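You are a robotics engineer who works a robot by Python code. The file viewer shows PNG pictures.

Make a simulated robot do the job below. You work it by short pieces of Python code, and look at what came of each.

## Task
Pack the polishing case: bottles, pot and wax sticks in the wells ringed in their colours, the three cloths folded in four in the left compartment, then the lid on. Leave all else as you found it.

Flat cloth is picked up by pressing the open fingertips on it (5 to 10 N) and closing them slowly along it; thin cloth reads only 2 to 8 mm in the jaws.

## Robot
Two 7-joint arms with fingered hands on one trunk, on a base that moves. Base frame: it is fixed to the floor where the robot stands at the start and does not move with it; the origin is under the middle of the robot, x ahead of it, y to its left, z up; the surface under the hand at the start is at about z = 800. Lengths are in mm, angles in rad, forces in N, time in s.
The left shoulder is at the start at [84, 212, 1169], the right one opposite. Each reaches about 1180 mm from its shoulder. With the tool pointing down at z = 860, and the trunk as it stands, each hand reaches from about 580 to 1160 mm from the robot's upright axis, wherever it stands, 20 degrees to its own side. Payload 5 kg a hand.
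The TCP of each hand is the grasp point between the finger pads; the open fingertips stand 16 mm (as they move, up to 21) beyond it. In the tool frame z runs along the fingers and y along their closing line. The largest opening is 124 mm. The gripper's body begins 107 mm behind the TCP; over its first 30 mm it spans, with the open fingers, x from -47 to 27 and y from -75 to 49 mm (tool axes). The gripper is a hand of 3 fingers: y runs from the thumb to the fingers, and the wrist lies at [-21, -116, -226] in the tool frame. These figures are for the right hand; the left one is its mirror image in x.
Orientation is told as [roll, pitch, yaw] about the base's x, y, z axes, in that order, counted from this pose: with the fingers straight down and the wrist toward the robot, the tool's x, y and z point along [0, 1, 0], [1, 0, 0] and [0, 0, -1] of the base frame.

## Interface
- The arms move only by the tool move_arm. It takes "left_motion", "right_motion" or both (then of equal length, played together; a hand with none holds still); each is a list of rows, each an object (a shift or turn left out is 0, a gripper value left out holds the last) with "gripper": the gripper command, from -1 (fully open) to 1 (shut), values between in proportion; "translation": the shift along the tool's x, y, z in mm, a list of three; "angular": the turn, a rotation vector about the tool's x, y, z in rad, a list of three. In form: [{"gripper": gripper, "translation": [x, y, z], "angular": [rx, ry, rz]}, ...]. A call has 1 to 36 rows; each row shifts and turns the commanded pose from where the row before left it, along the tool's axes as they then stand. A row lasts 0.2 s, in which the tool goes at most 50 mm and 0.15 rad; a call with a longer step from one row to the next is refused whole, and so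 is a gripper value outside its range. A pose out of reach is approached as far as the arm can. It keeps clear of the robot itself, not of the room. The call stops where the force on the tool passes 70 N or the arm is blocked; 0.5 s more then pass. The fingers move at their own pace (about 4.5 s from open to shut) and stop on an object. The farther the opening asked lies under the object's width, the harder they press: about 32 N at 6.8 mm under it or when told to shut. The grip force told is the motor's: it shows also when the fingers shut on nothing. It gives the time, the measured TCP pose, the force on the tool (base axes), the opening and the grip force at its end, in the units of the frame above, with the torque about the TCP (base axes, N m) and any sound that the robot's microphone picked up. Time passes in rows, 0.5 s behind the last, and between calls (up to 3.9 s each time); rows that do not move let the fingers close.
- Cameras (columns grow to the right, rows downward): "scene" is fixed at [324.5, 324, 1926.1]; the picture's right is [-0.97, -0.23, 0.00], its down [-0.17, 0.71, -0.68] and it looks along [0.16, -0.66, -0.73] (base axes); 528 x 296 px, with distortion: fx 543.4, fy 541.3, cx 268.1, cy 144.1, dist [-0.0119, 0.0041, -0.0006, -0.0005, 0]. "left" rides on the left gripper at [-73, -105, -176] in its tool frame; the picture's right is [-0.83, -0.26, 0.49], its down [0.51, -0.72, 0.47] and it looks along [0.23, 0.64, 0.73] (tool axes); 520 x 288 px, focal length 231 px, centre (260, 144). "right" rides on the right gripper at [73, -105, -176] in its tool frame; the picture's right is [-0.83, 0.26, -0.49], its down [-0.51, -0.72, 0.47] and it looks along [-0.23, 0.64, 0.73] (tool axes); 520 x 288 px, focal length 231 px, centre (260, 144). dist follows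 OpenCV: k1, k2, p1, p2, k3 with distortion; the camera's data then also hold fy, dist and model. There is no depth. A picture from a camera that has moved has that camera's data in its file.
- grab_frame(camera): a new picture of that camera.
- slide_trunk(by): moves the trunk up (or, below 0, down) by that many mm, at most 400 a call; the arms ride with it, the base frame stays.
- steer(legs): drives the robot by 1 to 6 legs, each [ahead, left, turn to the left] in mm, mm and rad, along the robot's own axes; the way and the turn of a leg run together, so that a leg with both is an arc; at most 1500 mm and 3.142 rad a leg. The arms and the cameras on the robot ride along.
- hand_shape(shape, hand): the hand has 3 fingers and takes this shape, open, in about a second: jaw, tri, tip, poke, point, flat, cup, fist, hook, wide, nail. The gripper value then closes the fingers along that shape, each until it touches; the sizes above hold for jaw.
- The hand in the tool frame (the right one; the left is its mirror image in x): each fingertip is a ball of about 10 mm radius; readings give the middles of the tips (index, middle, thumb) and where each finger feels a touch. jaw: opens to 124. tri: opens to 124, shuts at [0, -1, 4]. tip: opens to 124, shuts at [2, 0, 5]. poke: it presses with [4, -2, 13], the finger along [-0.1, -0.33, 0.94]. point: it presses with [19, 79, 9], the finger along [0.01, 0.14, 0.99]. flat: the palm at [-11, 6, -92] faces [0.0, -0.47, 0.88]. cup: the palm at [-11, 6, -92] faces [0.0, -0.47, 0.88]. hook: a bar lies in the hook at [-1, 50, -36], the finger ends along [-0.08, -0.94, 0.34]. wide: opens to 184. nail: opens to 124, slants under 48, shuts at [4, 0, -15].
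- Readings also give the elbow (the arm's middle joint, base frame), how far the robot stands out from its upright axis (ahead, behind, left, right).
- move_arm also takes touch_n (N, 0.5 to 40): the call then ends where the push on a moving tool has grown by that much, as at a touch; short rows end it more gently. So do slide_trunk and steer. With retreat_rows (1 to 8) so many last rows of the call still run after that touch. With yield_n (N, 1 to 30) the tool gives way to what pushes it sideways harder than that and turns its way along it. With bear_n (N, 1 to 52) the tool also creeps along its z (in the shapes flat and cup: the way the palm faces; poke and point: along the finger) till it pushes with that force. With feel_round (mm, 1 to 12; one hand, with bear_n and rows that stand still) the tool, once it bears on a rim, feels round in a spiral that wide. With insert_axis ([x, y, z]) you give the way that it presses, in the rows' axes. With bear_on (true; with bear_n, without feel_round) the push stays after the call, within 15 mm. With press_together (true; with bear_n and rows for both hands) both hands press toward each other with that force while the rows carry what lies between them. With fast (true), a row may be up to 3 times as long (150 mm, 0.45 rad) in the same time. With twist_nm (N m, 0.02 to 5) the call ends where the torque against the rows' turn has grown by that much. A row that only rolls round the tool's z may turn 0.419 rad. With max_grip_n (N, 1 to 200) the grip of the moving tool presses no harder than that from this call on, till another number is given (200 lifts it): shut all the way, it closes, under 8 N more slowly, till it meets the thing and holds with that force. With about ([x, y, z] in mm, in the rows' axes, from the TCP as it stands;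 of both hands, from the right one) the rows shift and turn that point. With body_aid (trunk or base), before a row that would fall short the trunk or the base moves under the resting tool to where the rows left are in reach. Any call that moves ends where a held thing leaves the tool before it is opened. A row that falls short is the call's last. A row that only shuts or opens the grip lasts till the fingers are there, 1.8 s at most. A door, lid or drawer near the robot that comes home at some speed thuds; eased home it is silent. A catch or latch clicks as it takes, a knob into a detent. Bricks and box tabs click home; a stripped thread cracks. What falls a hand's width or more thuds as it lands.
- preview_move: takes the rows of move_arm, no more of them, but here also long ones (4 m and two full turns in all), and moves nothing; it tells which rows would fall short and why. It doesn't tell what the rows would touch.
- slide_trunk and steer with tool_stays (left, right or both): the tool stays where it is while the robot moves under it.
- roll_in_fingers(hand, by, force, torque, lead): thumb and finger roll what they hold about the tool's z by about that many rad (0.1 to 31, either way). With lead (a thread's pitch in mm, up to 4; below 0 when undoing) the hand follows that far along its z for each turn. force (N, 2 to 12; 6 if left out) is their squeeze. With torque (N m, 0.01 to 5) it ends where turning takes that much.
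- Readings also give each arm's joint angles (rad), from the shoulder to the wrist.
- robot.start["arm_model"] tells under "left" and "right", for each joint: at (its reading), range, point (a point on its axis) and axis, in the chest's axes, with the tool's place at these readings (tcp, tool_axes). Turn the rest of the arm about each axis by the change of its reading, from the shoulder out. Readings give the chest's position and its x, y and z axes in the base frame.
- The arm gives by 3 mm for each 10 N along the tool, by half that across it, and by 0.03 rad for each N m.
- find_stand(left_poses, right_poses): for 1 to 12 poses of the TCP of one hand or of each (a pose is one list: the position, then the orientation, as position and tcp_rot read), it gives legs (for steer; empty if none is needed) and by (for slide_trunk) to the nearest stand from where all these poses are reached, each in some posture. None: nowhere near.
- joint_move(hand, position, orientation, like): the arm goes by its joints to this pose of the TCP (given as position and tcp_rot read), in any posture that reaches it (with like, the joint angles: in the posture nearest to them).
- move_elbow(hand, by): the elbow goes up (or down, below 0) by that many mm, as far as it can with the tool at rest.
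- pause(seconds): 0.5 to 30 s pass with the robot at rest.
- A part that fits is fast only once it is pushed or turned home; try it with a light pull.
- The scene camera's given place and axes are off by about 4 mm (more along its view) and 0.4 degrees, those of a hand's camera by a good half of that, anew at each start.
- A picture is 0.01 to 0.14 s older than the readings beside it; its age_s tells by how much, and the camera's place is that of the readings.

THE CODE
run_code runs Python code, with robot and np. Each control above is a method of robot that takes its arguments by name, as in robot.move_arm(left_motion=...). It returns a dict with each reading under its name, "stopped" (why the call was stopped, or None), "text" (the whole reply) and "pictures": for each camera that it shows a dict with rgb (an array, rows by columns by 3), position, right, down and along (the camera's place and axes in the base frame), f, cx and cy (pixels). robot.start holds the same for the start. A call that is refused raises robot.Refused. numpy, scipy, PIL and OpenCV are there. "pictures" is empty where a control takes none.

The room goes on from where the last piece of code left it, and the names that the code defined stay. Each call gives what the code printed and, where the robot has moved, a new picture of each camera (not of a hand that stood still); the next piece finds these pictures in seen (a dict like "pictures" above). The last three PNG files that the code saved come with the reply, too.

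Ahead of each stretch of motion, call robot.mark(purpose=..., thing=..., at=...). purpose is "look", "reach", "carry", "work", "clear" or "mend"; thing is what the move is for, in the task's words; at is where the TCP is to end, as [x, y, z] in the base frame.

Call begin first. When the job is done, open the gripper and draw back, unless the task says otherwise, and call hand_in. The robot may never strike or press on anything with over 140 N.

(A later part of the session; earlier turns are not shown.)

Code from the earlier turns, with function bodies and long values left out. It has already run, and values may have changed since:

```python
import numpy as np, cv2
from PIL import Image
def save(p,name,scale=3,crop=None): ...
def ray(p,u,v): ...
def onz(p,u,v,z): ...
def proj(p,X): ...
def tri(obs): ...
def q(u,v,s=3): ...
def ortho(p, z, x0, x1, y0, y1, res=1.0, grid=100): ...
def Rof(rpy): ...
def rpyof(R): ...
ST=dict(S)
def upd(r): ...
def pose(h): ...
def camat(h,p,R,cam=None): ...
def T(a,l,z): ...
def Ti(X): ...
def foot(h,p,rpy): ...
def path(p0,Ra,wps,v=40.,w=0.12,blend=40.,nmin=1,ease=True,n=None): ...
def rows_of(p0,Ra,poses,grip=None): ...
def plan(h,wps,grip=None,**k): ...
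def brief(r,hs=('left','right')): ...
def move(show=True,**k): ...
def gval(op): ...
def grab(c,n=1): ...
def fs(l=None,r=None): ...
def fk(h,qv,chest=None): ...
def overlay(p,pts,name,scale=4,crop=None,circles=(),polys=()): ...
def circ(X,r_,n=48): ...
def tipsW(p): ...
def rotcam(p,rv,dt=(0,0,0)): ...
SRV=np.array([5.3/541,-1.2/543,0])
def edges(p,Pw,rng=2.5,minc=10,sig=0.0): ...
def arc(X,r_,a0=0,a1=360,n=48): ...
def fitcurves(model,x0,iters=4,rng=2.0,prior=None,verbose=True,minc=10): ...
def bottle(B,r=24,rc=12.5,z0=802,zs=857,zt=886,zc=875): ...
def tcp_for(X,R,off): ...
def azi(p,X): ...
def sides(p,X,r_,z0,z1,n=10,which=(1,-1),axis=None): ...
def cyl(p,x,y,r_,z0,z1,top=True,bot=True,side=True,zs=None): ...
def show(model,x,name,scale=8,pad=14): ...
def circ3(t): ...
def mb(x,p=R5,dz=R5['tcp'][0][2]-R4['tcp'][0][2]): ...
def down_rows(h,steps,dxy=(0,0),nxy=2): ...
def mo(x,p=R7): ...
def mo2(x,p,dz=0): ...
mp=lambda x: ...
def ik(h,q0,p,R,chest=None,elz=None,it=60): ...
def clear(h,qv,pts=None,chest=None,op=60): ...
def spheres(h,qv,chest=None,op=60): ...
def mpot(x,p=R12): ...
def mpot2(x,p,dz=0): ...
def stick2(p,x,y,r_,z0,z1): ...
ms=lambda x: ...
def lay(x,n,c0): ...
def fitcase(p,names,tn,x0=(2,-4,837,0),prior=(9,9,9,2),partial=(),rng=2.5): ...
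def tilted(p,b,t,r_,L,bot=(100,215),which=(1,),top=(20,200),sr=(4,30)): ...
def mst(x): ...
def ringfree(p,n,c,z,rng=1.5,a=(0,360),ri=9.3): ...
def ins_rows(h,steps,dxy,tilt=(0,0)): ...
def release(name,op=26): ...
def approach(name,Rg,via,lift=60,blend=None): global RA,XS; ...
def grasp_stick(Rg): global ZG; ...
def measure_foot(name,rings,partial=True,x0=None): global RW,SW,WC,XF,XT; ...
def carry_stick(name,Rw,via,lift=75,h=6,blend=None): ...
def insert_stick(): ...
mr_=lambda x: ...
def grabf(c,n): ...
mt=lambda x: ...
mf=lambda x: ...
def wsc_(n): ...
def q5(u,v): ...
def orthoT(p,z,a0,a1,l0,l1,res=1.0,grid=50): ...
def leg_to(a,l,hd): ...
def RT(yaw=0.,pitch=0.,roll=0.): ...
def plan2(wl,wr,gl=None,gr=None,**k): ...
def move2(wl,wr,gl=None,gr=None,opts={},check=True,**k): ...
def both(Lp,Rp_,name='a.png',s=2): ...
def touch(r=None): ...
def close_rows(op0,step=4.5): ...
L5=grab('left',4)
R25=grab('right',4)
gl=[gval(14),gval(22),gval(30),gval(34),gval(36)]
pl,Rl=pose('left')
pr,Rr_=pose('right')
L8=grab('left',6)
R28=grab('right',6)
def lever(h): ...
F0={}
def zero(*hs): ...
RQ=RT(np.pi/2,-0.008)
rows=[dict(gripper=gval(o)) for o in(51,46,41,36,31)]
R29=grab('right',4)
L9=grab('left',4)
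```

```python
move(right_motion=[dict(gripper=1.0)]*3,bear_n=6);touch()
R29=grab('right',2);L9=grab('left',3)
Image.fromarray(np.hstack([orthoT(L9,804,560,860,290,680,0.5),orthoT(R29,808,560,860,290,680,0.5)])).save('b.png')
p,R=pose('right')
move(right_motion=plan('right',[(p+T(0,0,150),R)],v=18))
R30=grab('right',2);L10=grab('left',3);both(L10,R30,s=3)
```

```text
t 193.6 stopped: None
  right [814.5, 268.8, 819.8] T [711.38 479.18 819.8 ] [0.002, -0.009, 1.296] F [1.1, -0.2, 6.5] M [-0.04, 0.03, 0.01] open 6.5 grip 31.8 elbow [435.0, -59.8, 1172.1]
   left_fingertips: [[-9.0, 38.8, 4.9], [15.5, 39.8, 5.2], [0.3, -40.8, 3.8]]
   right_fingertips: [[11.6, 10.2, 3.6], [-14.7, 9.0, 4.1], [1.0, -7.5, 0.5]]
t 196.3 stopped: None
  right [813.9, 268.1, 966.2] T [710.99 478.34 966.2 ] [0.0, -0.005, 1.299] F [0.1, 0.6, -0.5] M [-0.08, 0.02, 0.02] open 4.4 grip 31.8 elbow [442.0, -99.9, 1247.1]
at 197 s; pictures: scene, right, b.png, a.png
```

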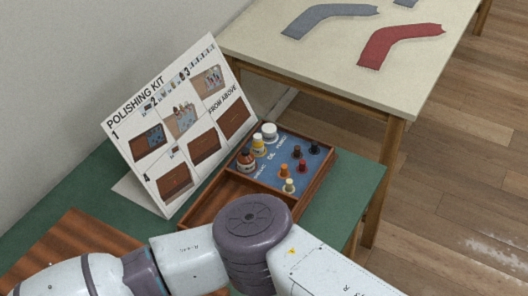

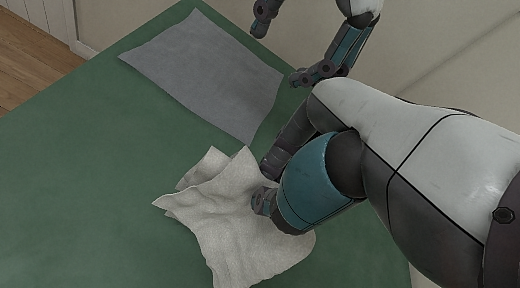

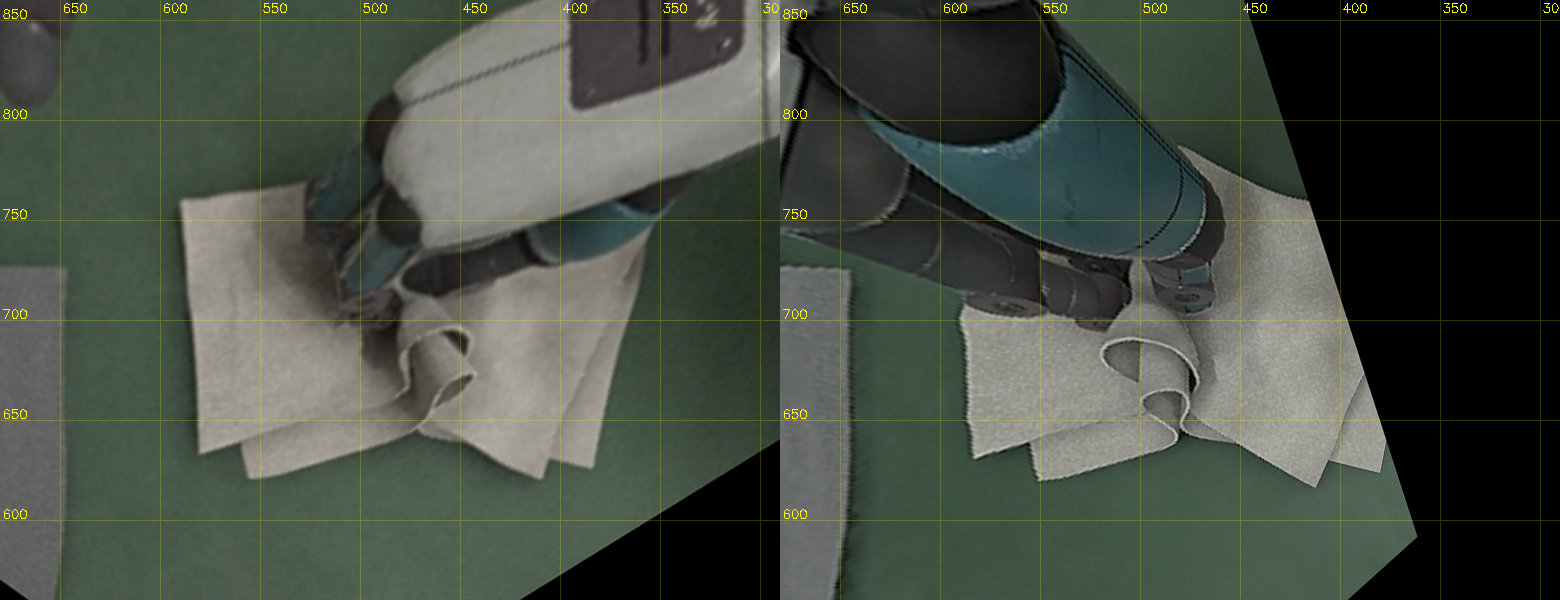

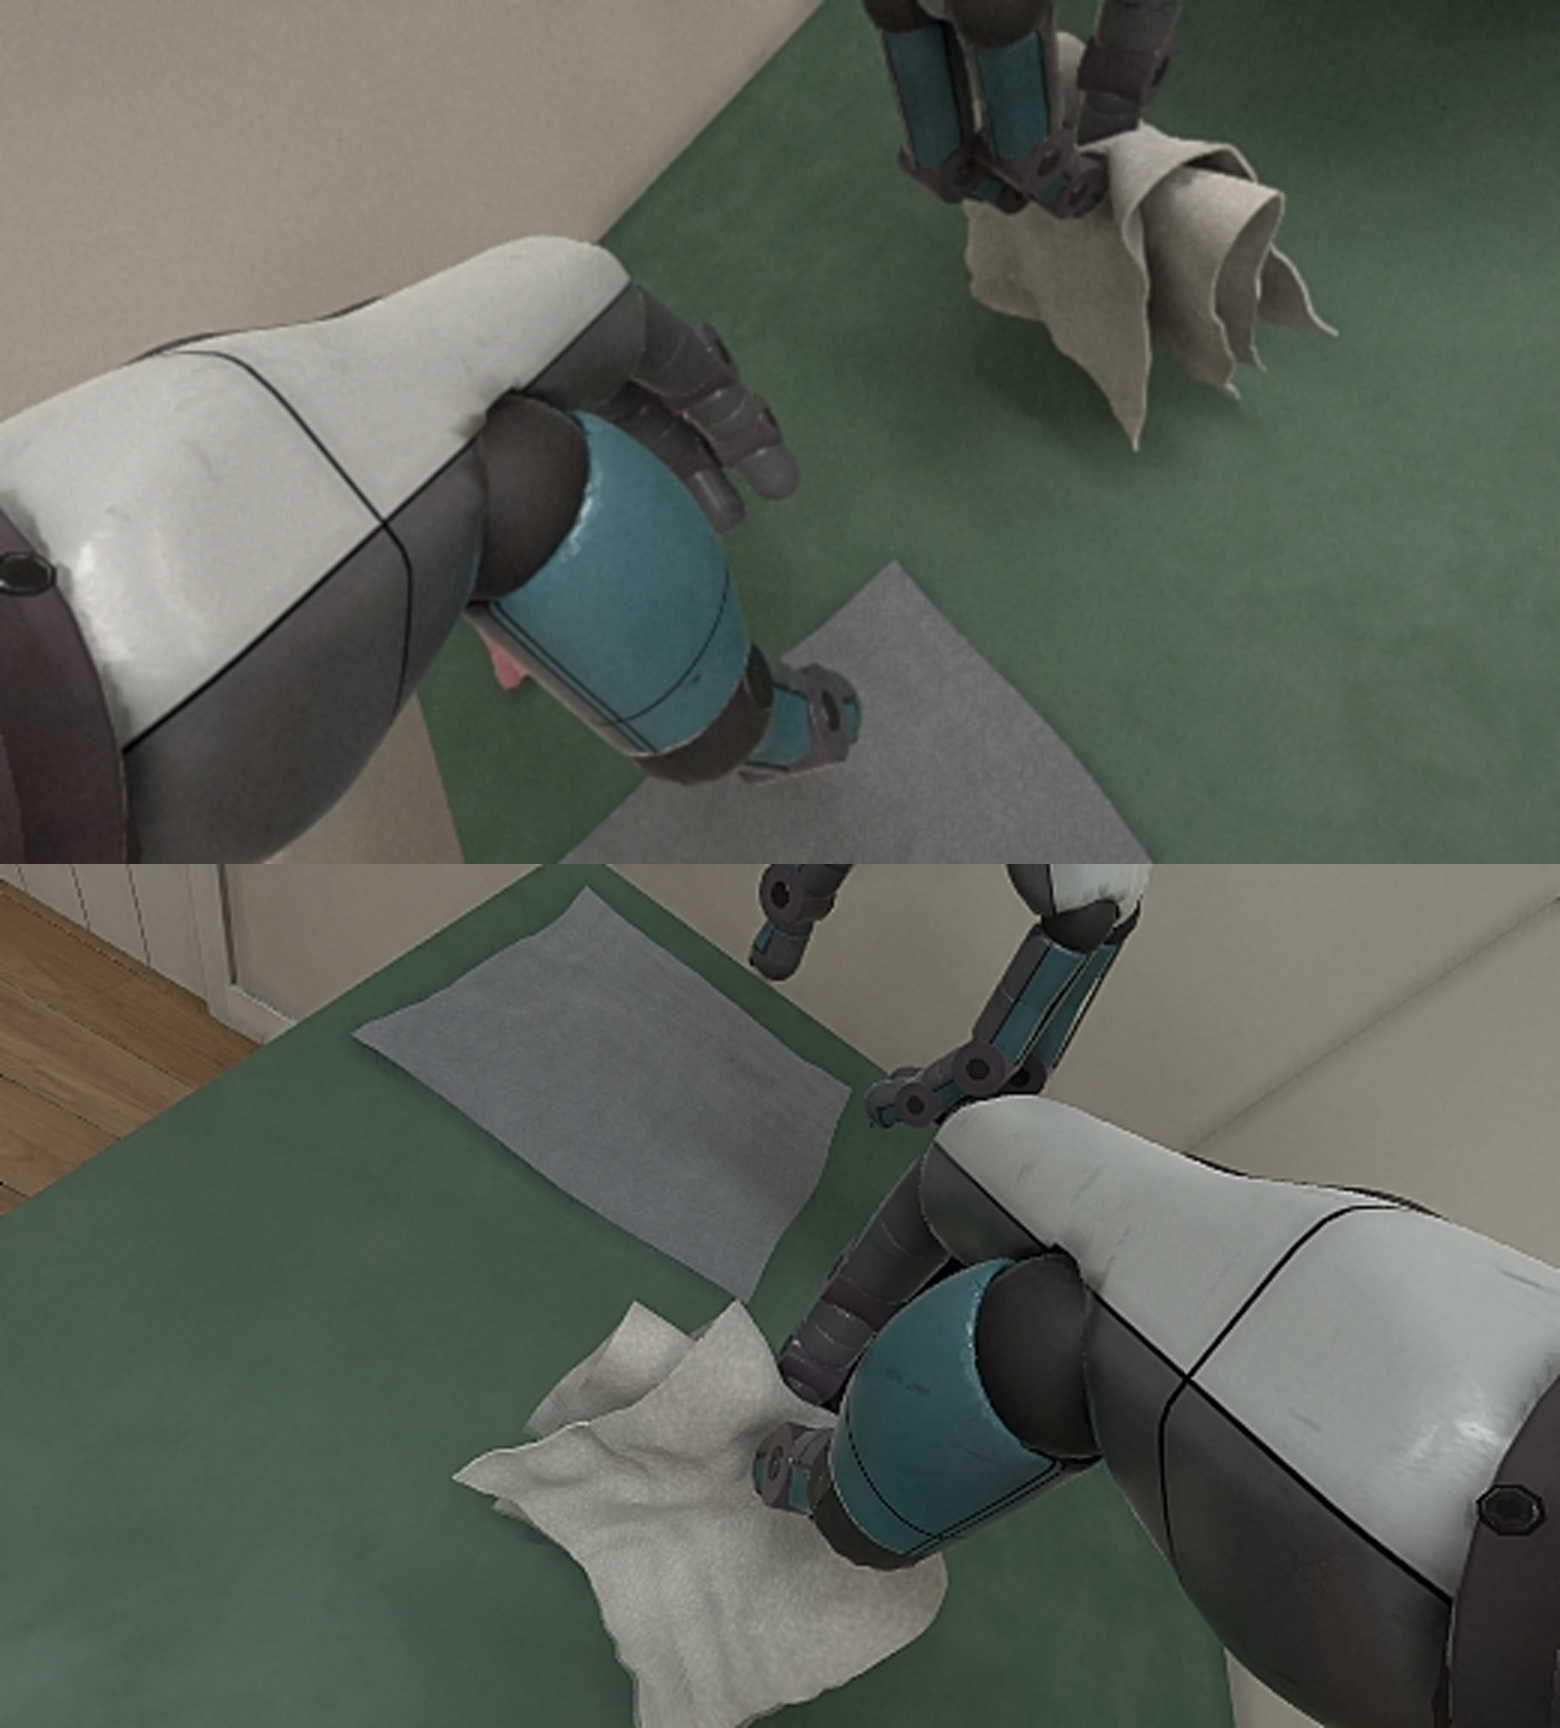

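```python
robot.mark(purpose='carry',thing='white cloth',at=[float(x) for x in T(742,-256,838)])
RC=RT(0.017,0)
wps=[(T(650,330,1055),RT(1.1)),(T(585,-60,1055),RT(0.3)),(T(480,-258,1010),RC),(T(478,-258,940),RC)]
rows=plan('right',wps,v=36,w=0.11,blend=[70,90,30]);pv=robot.preview_move(right_motion=rows)['text'];print(len(rows),pv)
if 'every row' in pv:
    move(right_motion=rows)
    R31=grab('right',2);S31=rotcam(grab('scene',3),SRV);save(R31,'a.png');save(S31,'b.png',5,(160,110,400,296))
```

```text
26 every row is in reach
right fingertips at the last pose, as now bent (base frame): [[403.0, -376.0, 935.0], [396.0, -395.0, 936.0], [384.0, -377.0, 938.0]]
t 203.1 stopped: None
  right [390.8, -377.5, 939.0] T [ 478.37 -257.67  939.  ] [0.004, 0.003, -0.251] F [-0.1, 0.6, 0.1] M [-0.11, 0.01, -0.04] open 4.2 grip 32.1 elbow [-98.1, -277.1, 1386.0]
at 204 s; pictures: scene, right, a.png, b.png
```

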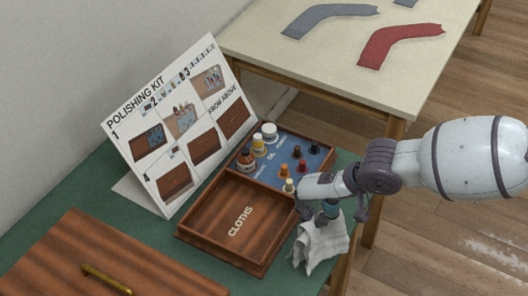

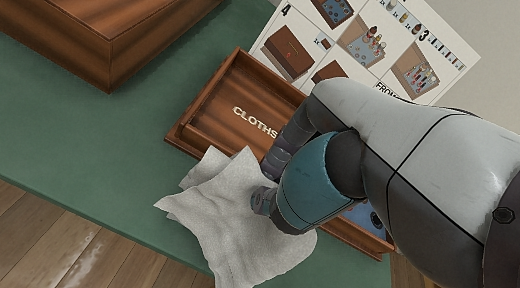

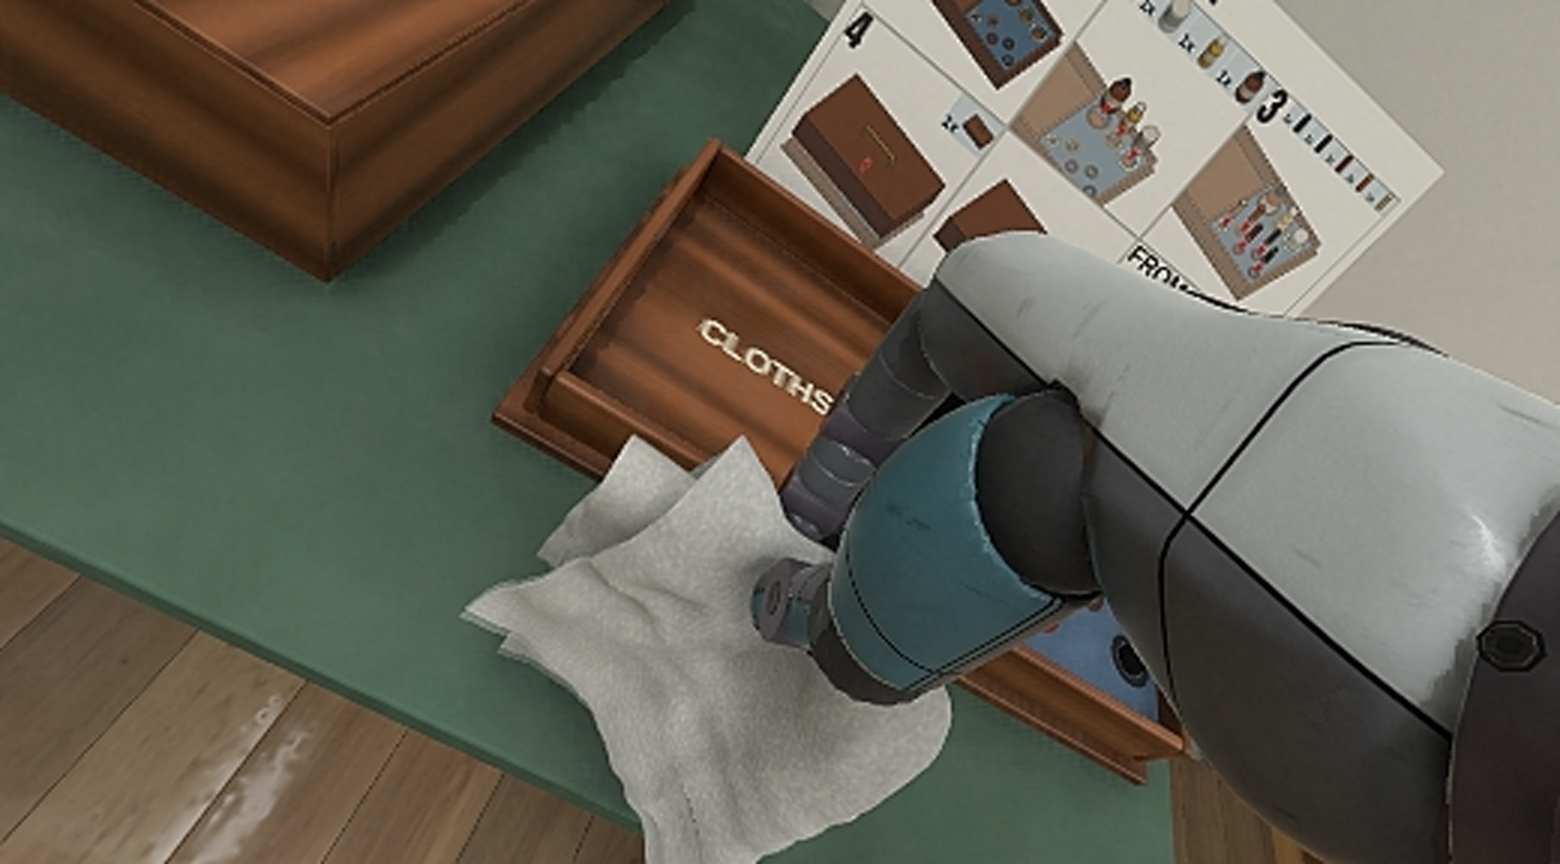

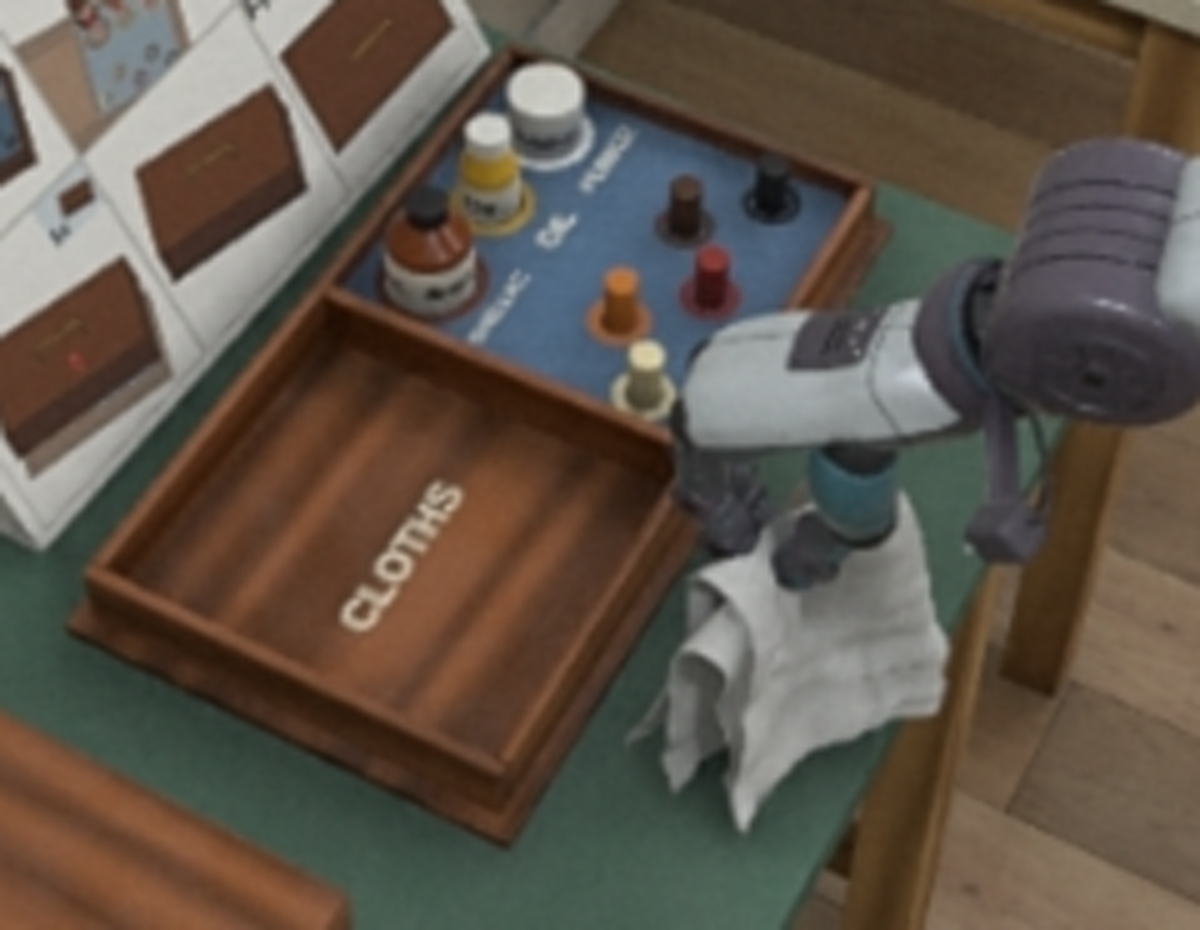

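```python
wps=[(T(600,-257,908),RC),(T(695,-256,868),RT(0.017,0.15)),(T(738,-255,842),RT(0.017,0.28))]
rows=plan('right',wps,v=17,blend=25);pv=robot.preview_move(right_motion=rows)['text'];print(len(rows),pv)
if 'every row' in pv:
    move(right_motion=rows)
    R32=grab('right',2);S32=rotcam(grab('scene',3),SRV);save(R32,'a.png');save(S32,'b.png',5,(160,110,400,296))
```

```text
18 every row is in reach
right fingertips at the last pose, as now bent (base frame): [[651.0, -445.0, 836.0], [644.0, -464.0, 837.0], [634.0, -446.0, 843.0]]
t 207.7 stopped: None
  right [640.7, -447.4, 846.6] T [ 737.86 -257.33  846.6 ] [-0.002, 0.267, -0.263] F [-4.2, 0.7, 10.6] M [-0.35, -0.36, -0.12] open 2.7 grip 31.6 elbow [228.0, -268.0, 1274.2]
at 208 s; pictures: scene, right, a.png, b.png
```

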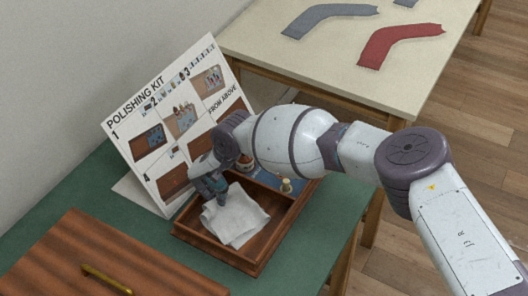

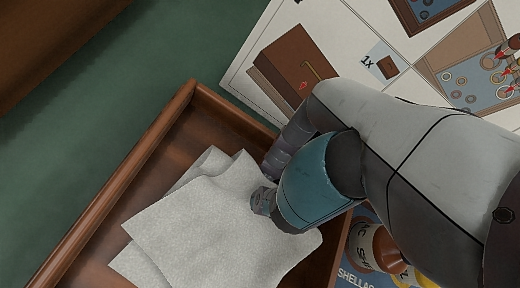

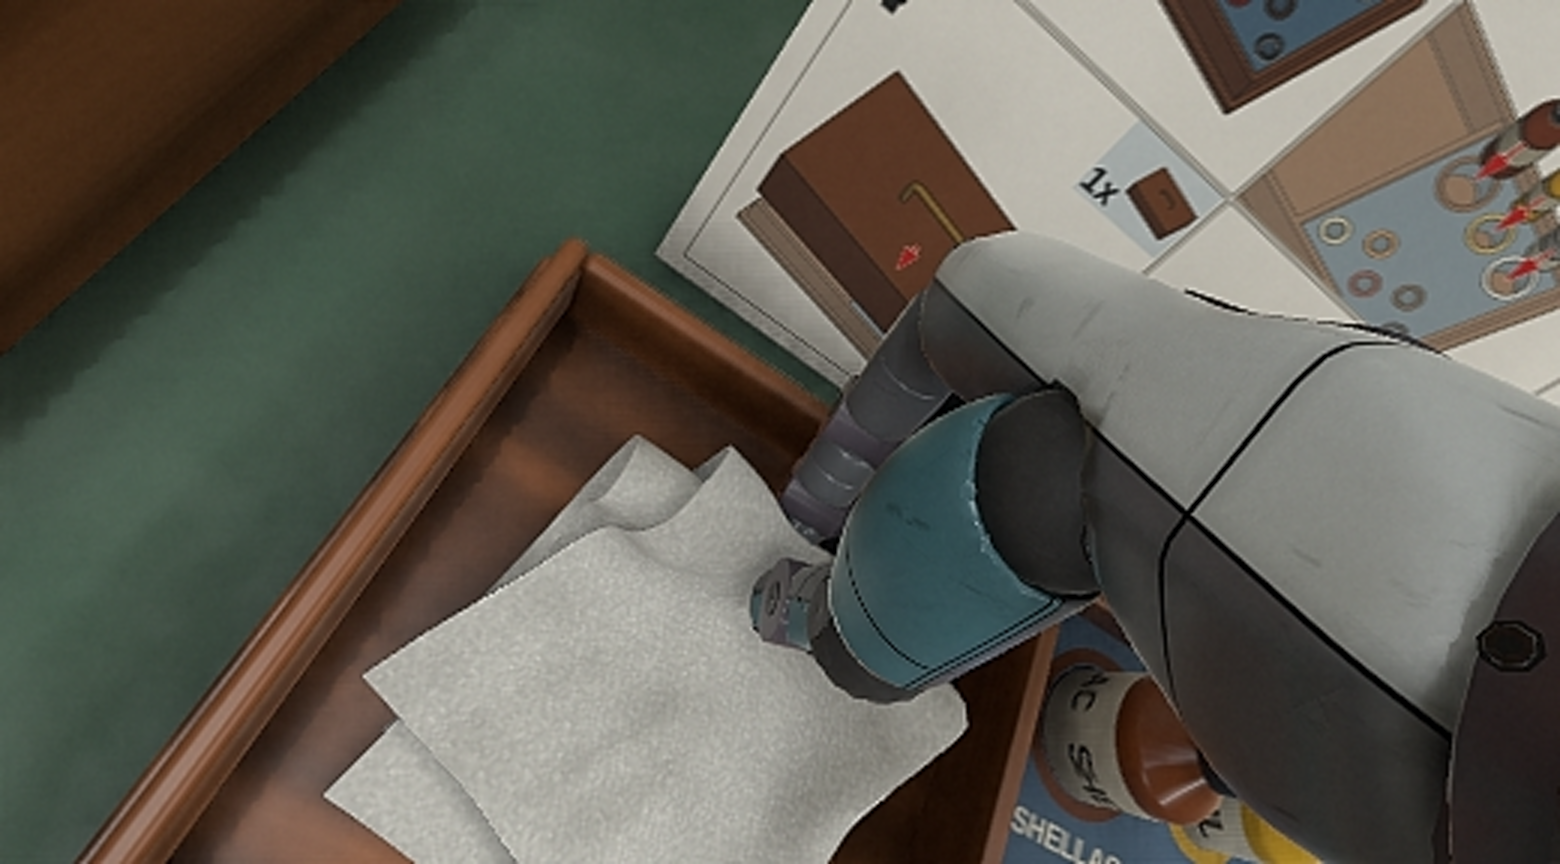

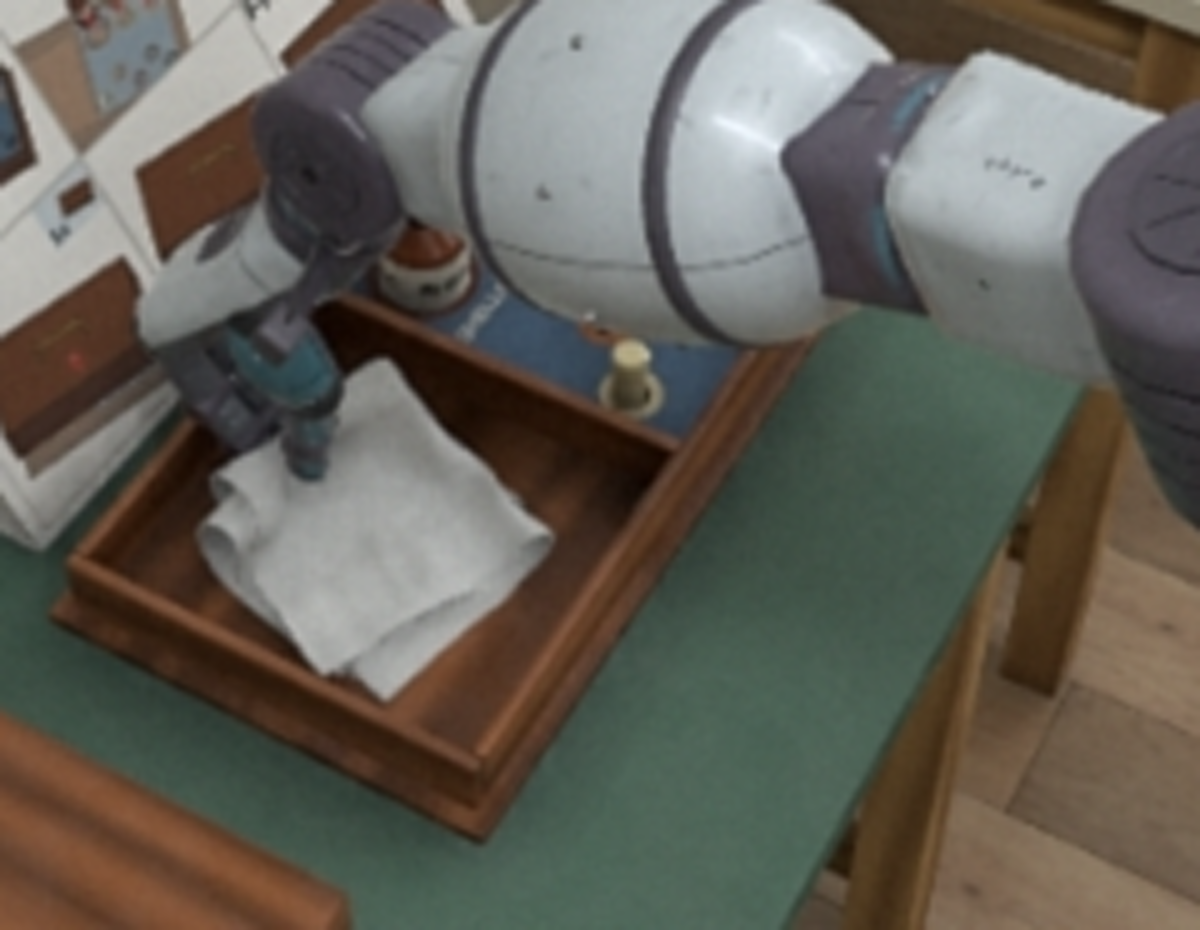

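```python
def onplane_tool(p,u,v,pose_,x):
    o,d=ray(p,u,v);P,R=pose_;o=R.T@(o-P);d=R.T@d;return o+d*(x-o[0])/d[0]
for n,uv in dict(DIP=(1313,131),PIP=(1275,25),DIPedge=(1281,131),PIPedge=(1234,20),thumbIP=(1497,125),thumbedge=(1560,125)).items():
    print('closed',n,onplane_tool(L5,*q(*uv),R25['tcp'],20 if 'thumb' not in n else 12))
for n,uv in dict(tip=(880,241),DIP=(915,241),PIP=(980,206),MCP=(1065,75),thumbtip=(778,95),thumbIP=(780,28)).items():
    print('open60',n,onplane_tool(R30,*q(*uv),L10['tcp'],-20 if 'thumb' not in n else -10))
Image.fromarray(orthoT(R32,848,560,860,-420,-100,0.4)).save('a.png')
Image.fromarray(orthoT(S32,847,500,860,-620,-100,0.5)).save('b.png')
```

```text
closed DIP [20.   21.89  1.66]
closed PIP [ 20.    34.49 -27.78]
closed DIPedge [20.   31.52  5.45]
closed PIPedge [ 20.    46.81 -26.43]
closed thumbIP [ 12.   -15.19  -7.8 ]
closed thumbedge [ 12.   -26.25 -12.04]
open60 tip [-20.    37.64  -3.3 ]
open60 DIP [-20.    47.32 -15.82]
open60 PIP [-20.    53.24 -46.08]
open60 MCP [-20.    37.45 -95.45]
open60 thumbtip [-10.   -37.5   -4.42]
open60 thumbIP [-10.   -53.07 -23.96]
at 208 s; pictures: a.png, b.png
```

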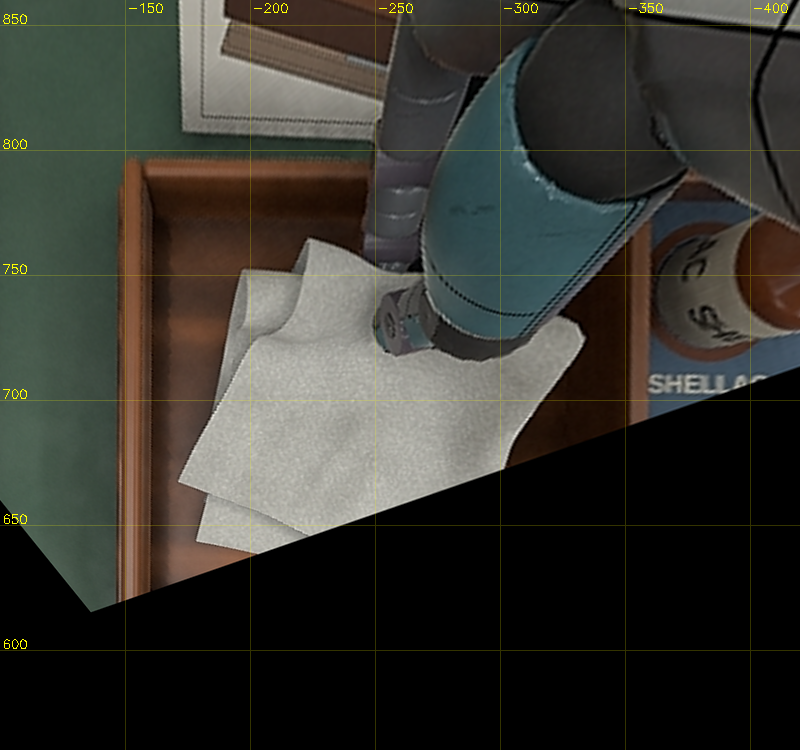

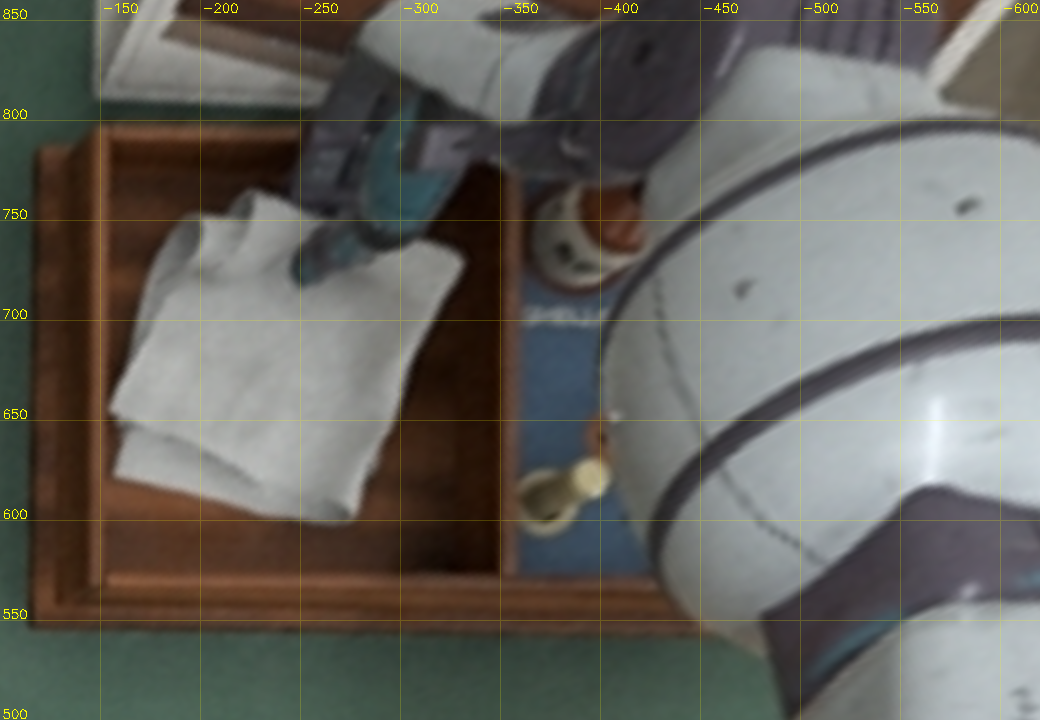

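```python
robot.mark(purpose='clear',thing='white cloth',at=[float(x) for x in T(720,-255,960)])
RC=RT(0,0.06)
rows=plan('right',[(T(725,-256,843),RC)],n=3,ease=False)+[dict(gripper=gval(o)) for o in(16,26)]
move(right_motion=rows)
move(right_motion=plan('right',[(T(738,-256,880),RC),(T(700,-250,960),RT(0,0)),(T(640,-200,1000),RT(0.1,0))],gval(34),v=24,blend=20))
R33=grab('right',3);S33=rotcam(grab('scene',5),SRV);save(R33,'a.png');save(S33,'b.png',5,(160,110,400,296))
Image.fromarray(np.hstack([orthoT(R33,822,540,820,-380,-120,0.4),orthoT(S33,822,540,820,-380,-120,0.4)])).save('c.png')
```

```text
t 210.4 stopped: None
  right [629.5, -441.9, 839.5] T [ 725.59 -255.07  839.5 ] [-0.001, 0.072, -0.274] F [-0.1, 0.1, 0.3] M [-0.02, -0.01, 0.0] open 24.1 grip 0.1 elbow [166.2, -287.1, 1280.9]
t 213.1 stopped: None
  right [562.0, -365.7, 999.6] T [ 639.99 -199.98  999.6 ] [-0.003, -0.004, -0.175] F [0.0, 0.3, 0.0] M [-0.04, -0.01, -0.02] open 31.7 grip 0.1 elbow [23.9, -305.0, 1354.0]
at 213 s; pictures: scene, right, a.png, b.png, c.png
```

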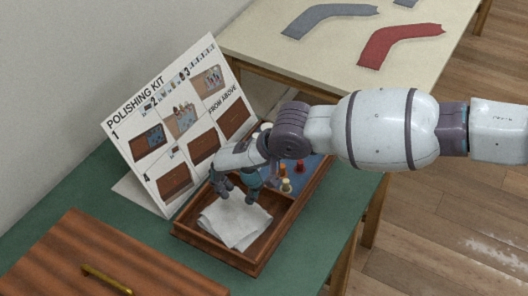

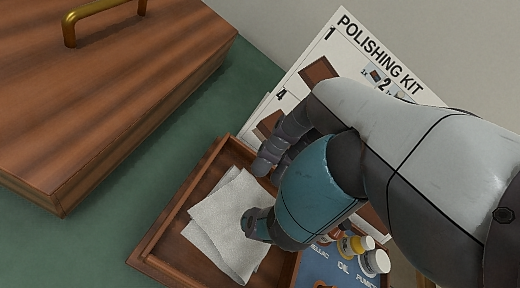

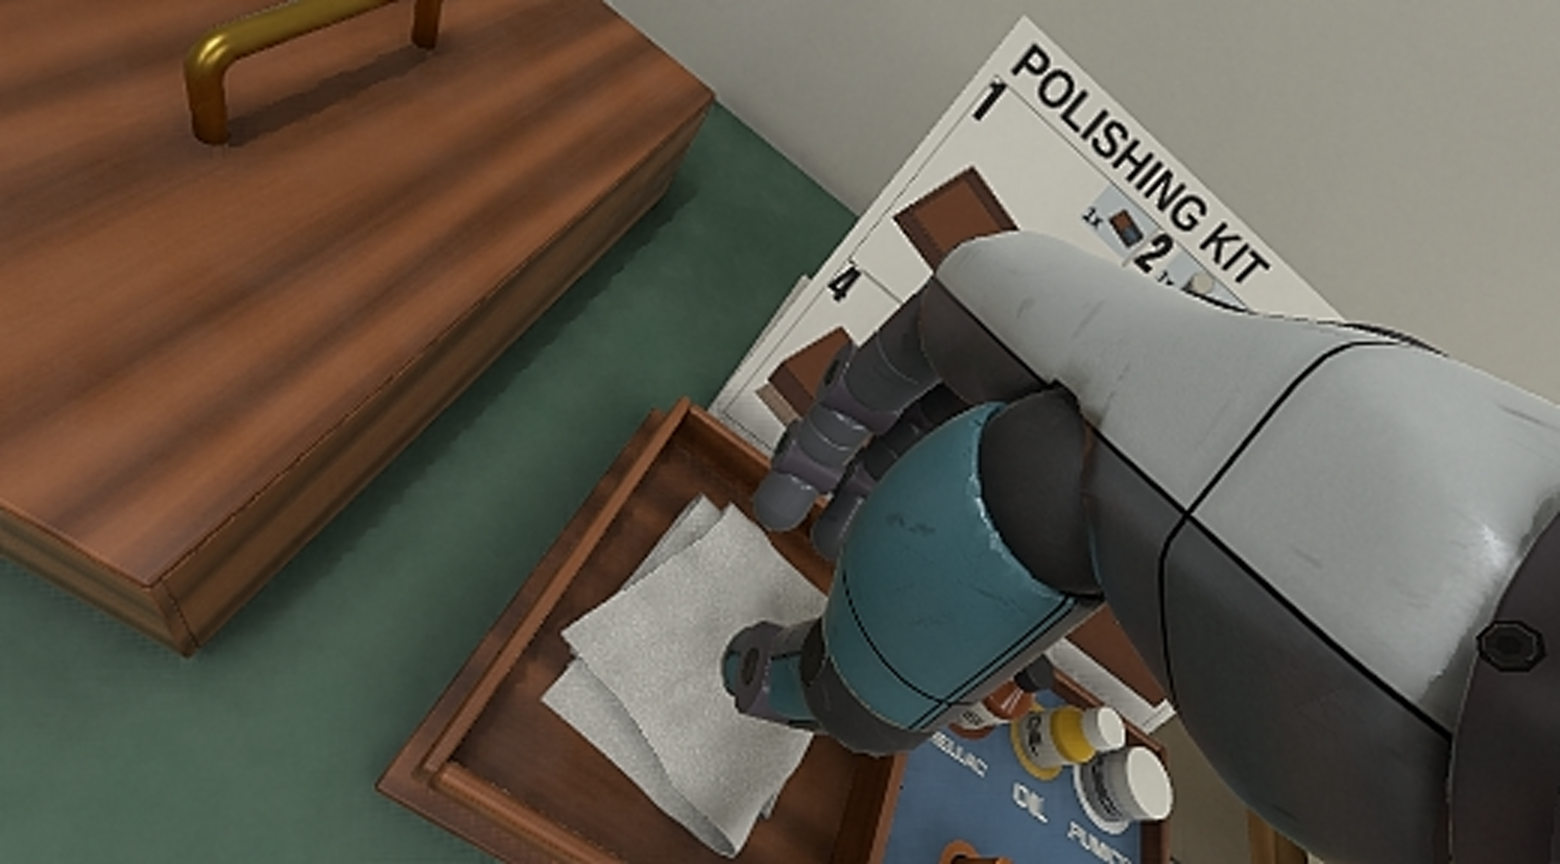

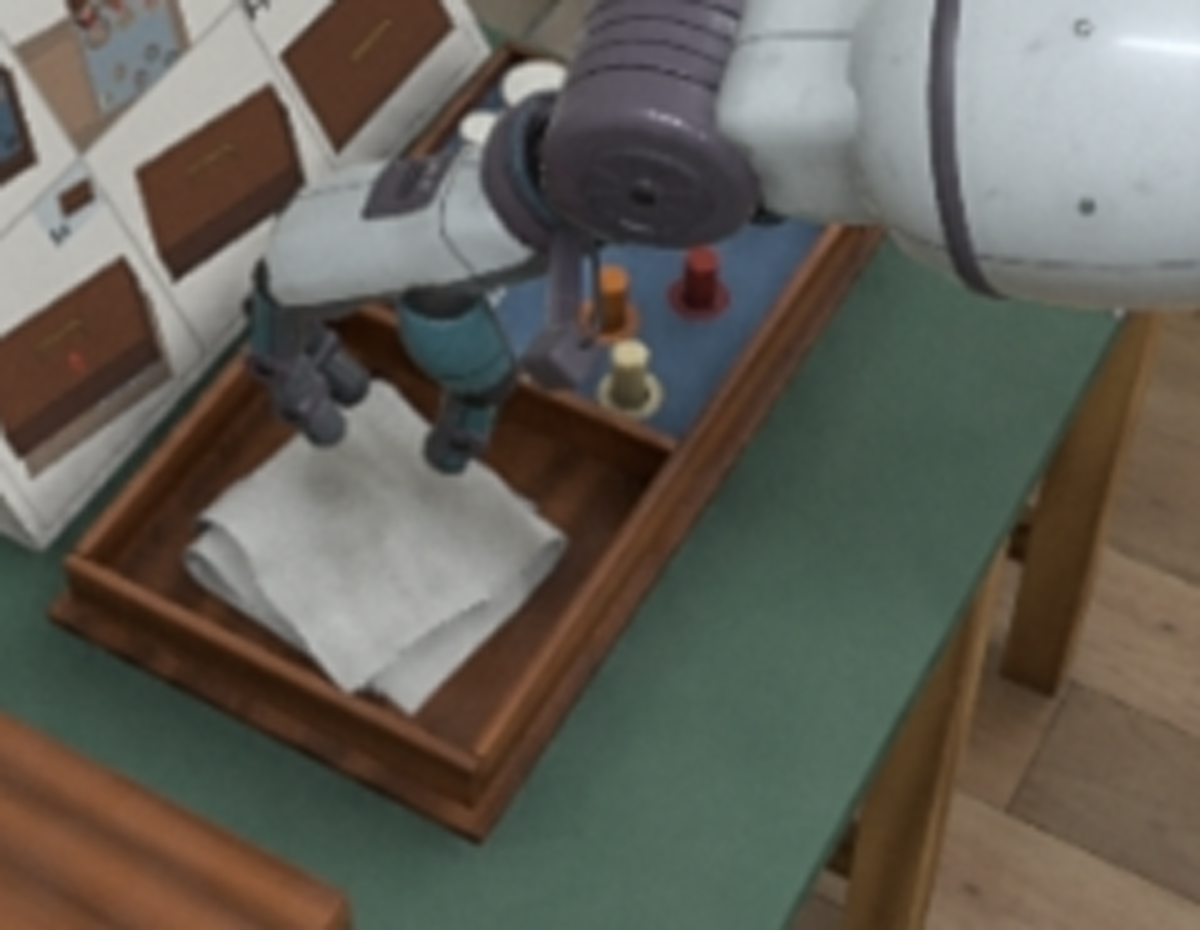

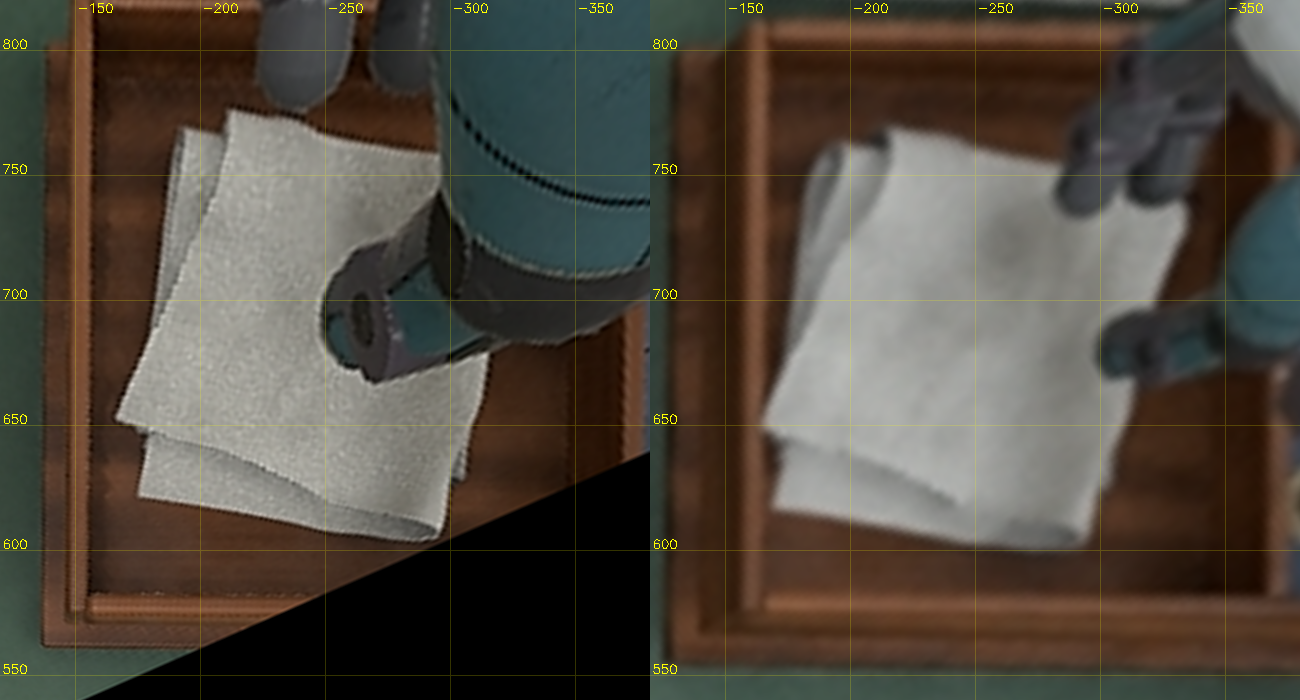

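```python
robot.mark(purpose='reach',thing='grey cloth',at=[float(x) for x in T(598,783,820)])
RL=RT(-0.14,-0.008);RR=RT(0.06,-0.008)
r=move2([(T(610,880,930),RL),(T(603,891,850),RL)],[(T(610,300,990),RT(0.1)),(T(592,670,930),RR),(T(593,675,855),RR)],gval(56),gval(56),v=44,blend=50)
if r:
    print(r['stands out'])
    L11=grab('left',4);R34=grab('right',4)
    Image.fromarray(np.hstack([orthoT(L11,800,420,780,610,970,0.5),orthoT(R34,805,420,780,610,970,0.5)])).save('b.png')
```

```text
t 218.5 stopped: None
  left [822.0, 695.3, 851.7] T [603.18 891.79 851.7 ] [0.004, -0.009, -0.41] F [0.1, 0.6, -0.1] M [-0.1, 0.01, -0.04] open 56.3 grip 0.1 elbow [433.1, 987.1, 1324.9]
  right [753.5, 490.3, 858.6] T [592.71 675.91 858.6 ] [0.007, -0.004, -0.216] F [0.2, 0.2, 0.4] M [-0.03, 0.05, -0.01] open 55.0 grip 0.1 elbow [491.0, 83.1, 1169.1]
[670.0, 260.0, 750.0, 280.0]
at 218 s; pictures: scene, right, left, b.png
```

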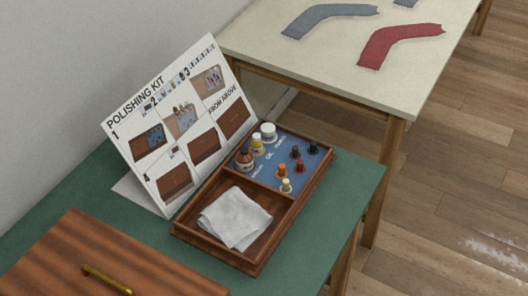

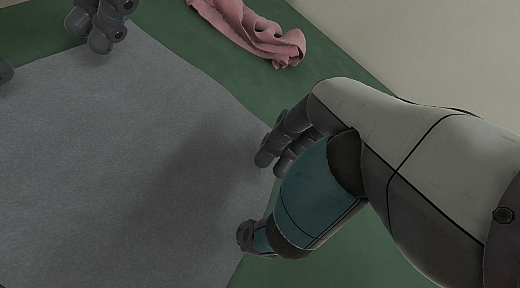

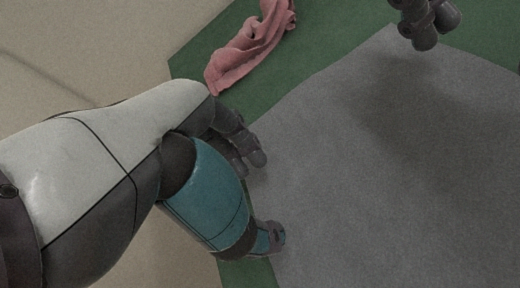

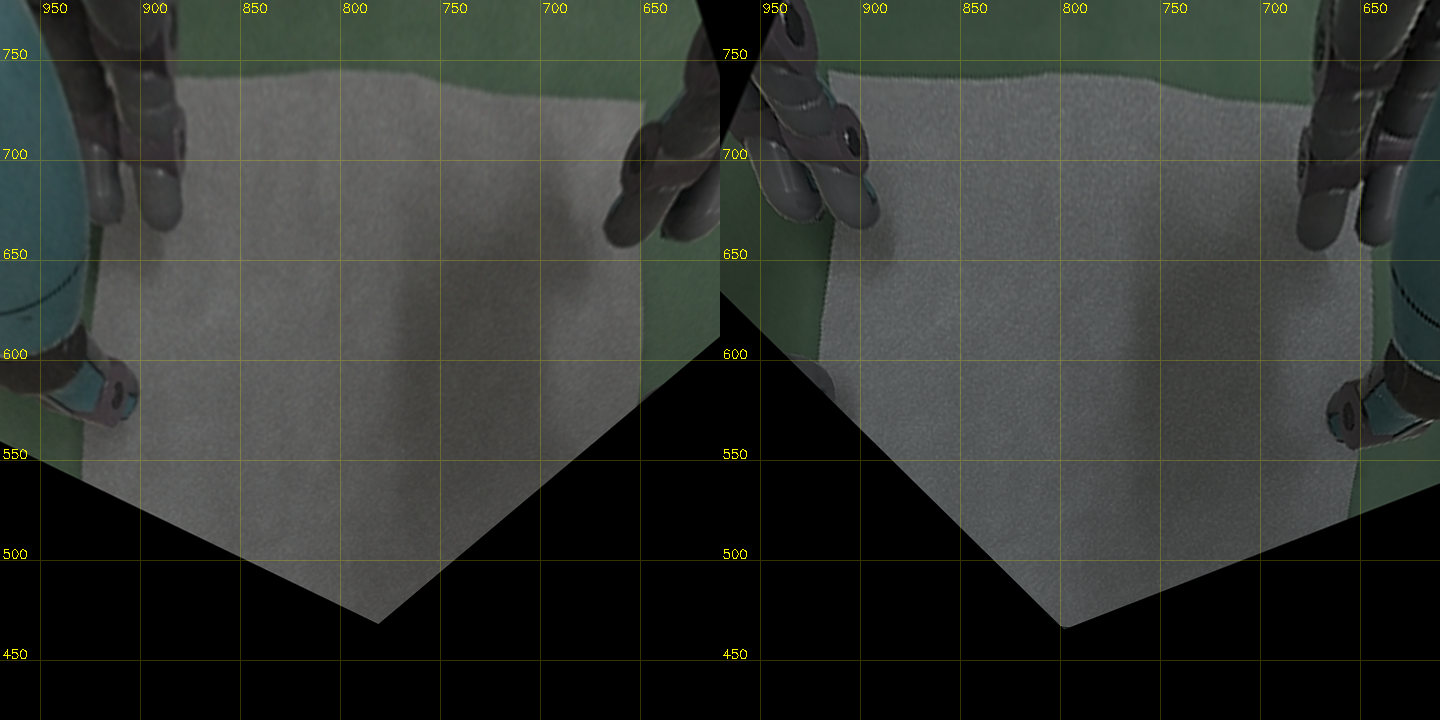

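```python
move2([(T(606,896,824),RL)],[(T(592.5,672,829),RR)],v=12,check=False);zero('left','right')
robot.mark(purpose='work',thing='grey cloth',at=[float(x) for x in T(598,783,820)])
rows=[dict()]*6
move(left_motion=rows,right_motion=rows,bear_n=7);touch();print(lever('left'),lever('right'))
```

```text
t 219.7 stopped: None
  left [826.0, 697.7, 823.3] T [606.39 895.19 823.3 ] [-0.004, -0.01, -0.419] F [-0.1, 0.5, -0.6] M [-0.1, -0.04, -0.02] open 56.3 grip 0.0 elbow [442.9, 978.1, 1313.1]
  right [751.5, 486.4, 827.9] T [591.84 671.61 827.9 ] [0.0, -0.005, -0.216] F [0.0, 0.1, 0.0] M [-0.03, 0.01, -0.01] open 55.0 grip 0.0 elbow [484.0, 86.0, 1152.9]
t 221.1 stopped: None
  left [825.5, 697.1, 816.6] T [606.07 894.47 816.6 ] [-0.002, -0.008, -0.419] F [0.6, 0.6, 9.2] M [0.07, 0.11, -0.01] open 56.3 grip 0.0 elbow [446.1, 976.0, 1309.1]
  right [751.0, 486.7, 819.5] T [591.28 671.76 819.5 ] [0.002, -0.003, -0.216] F [0.9, 0.2, 8.8] M [-0.04, 0.21, -0.03] open 56.1 grip 0.0 elbow [480.9, 88.0, 1148.0]
   left_fingertips: [[-9.5, 37.8, 4.5], [16.6, 36.9, 4.5], [-0.2, -37.7, 2.5]]
   right_fingertips: [[8.7, 37.1, 5.5], [-15.8, 37.8, 5.2], [0.2, -39.3, 2.1]]
[  9.09 -22.08   9.8 ] [ -6.52 -23.47   8.8 ]
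at 221 s; pictures: scene, right, left
```

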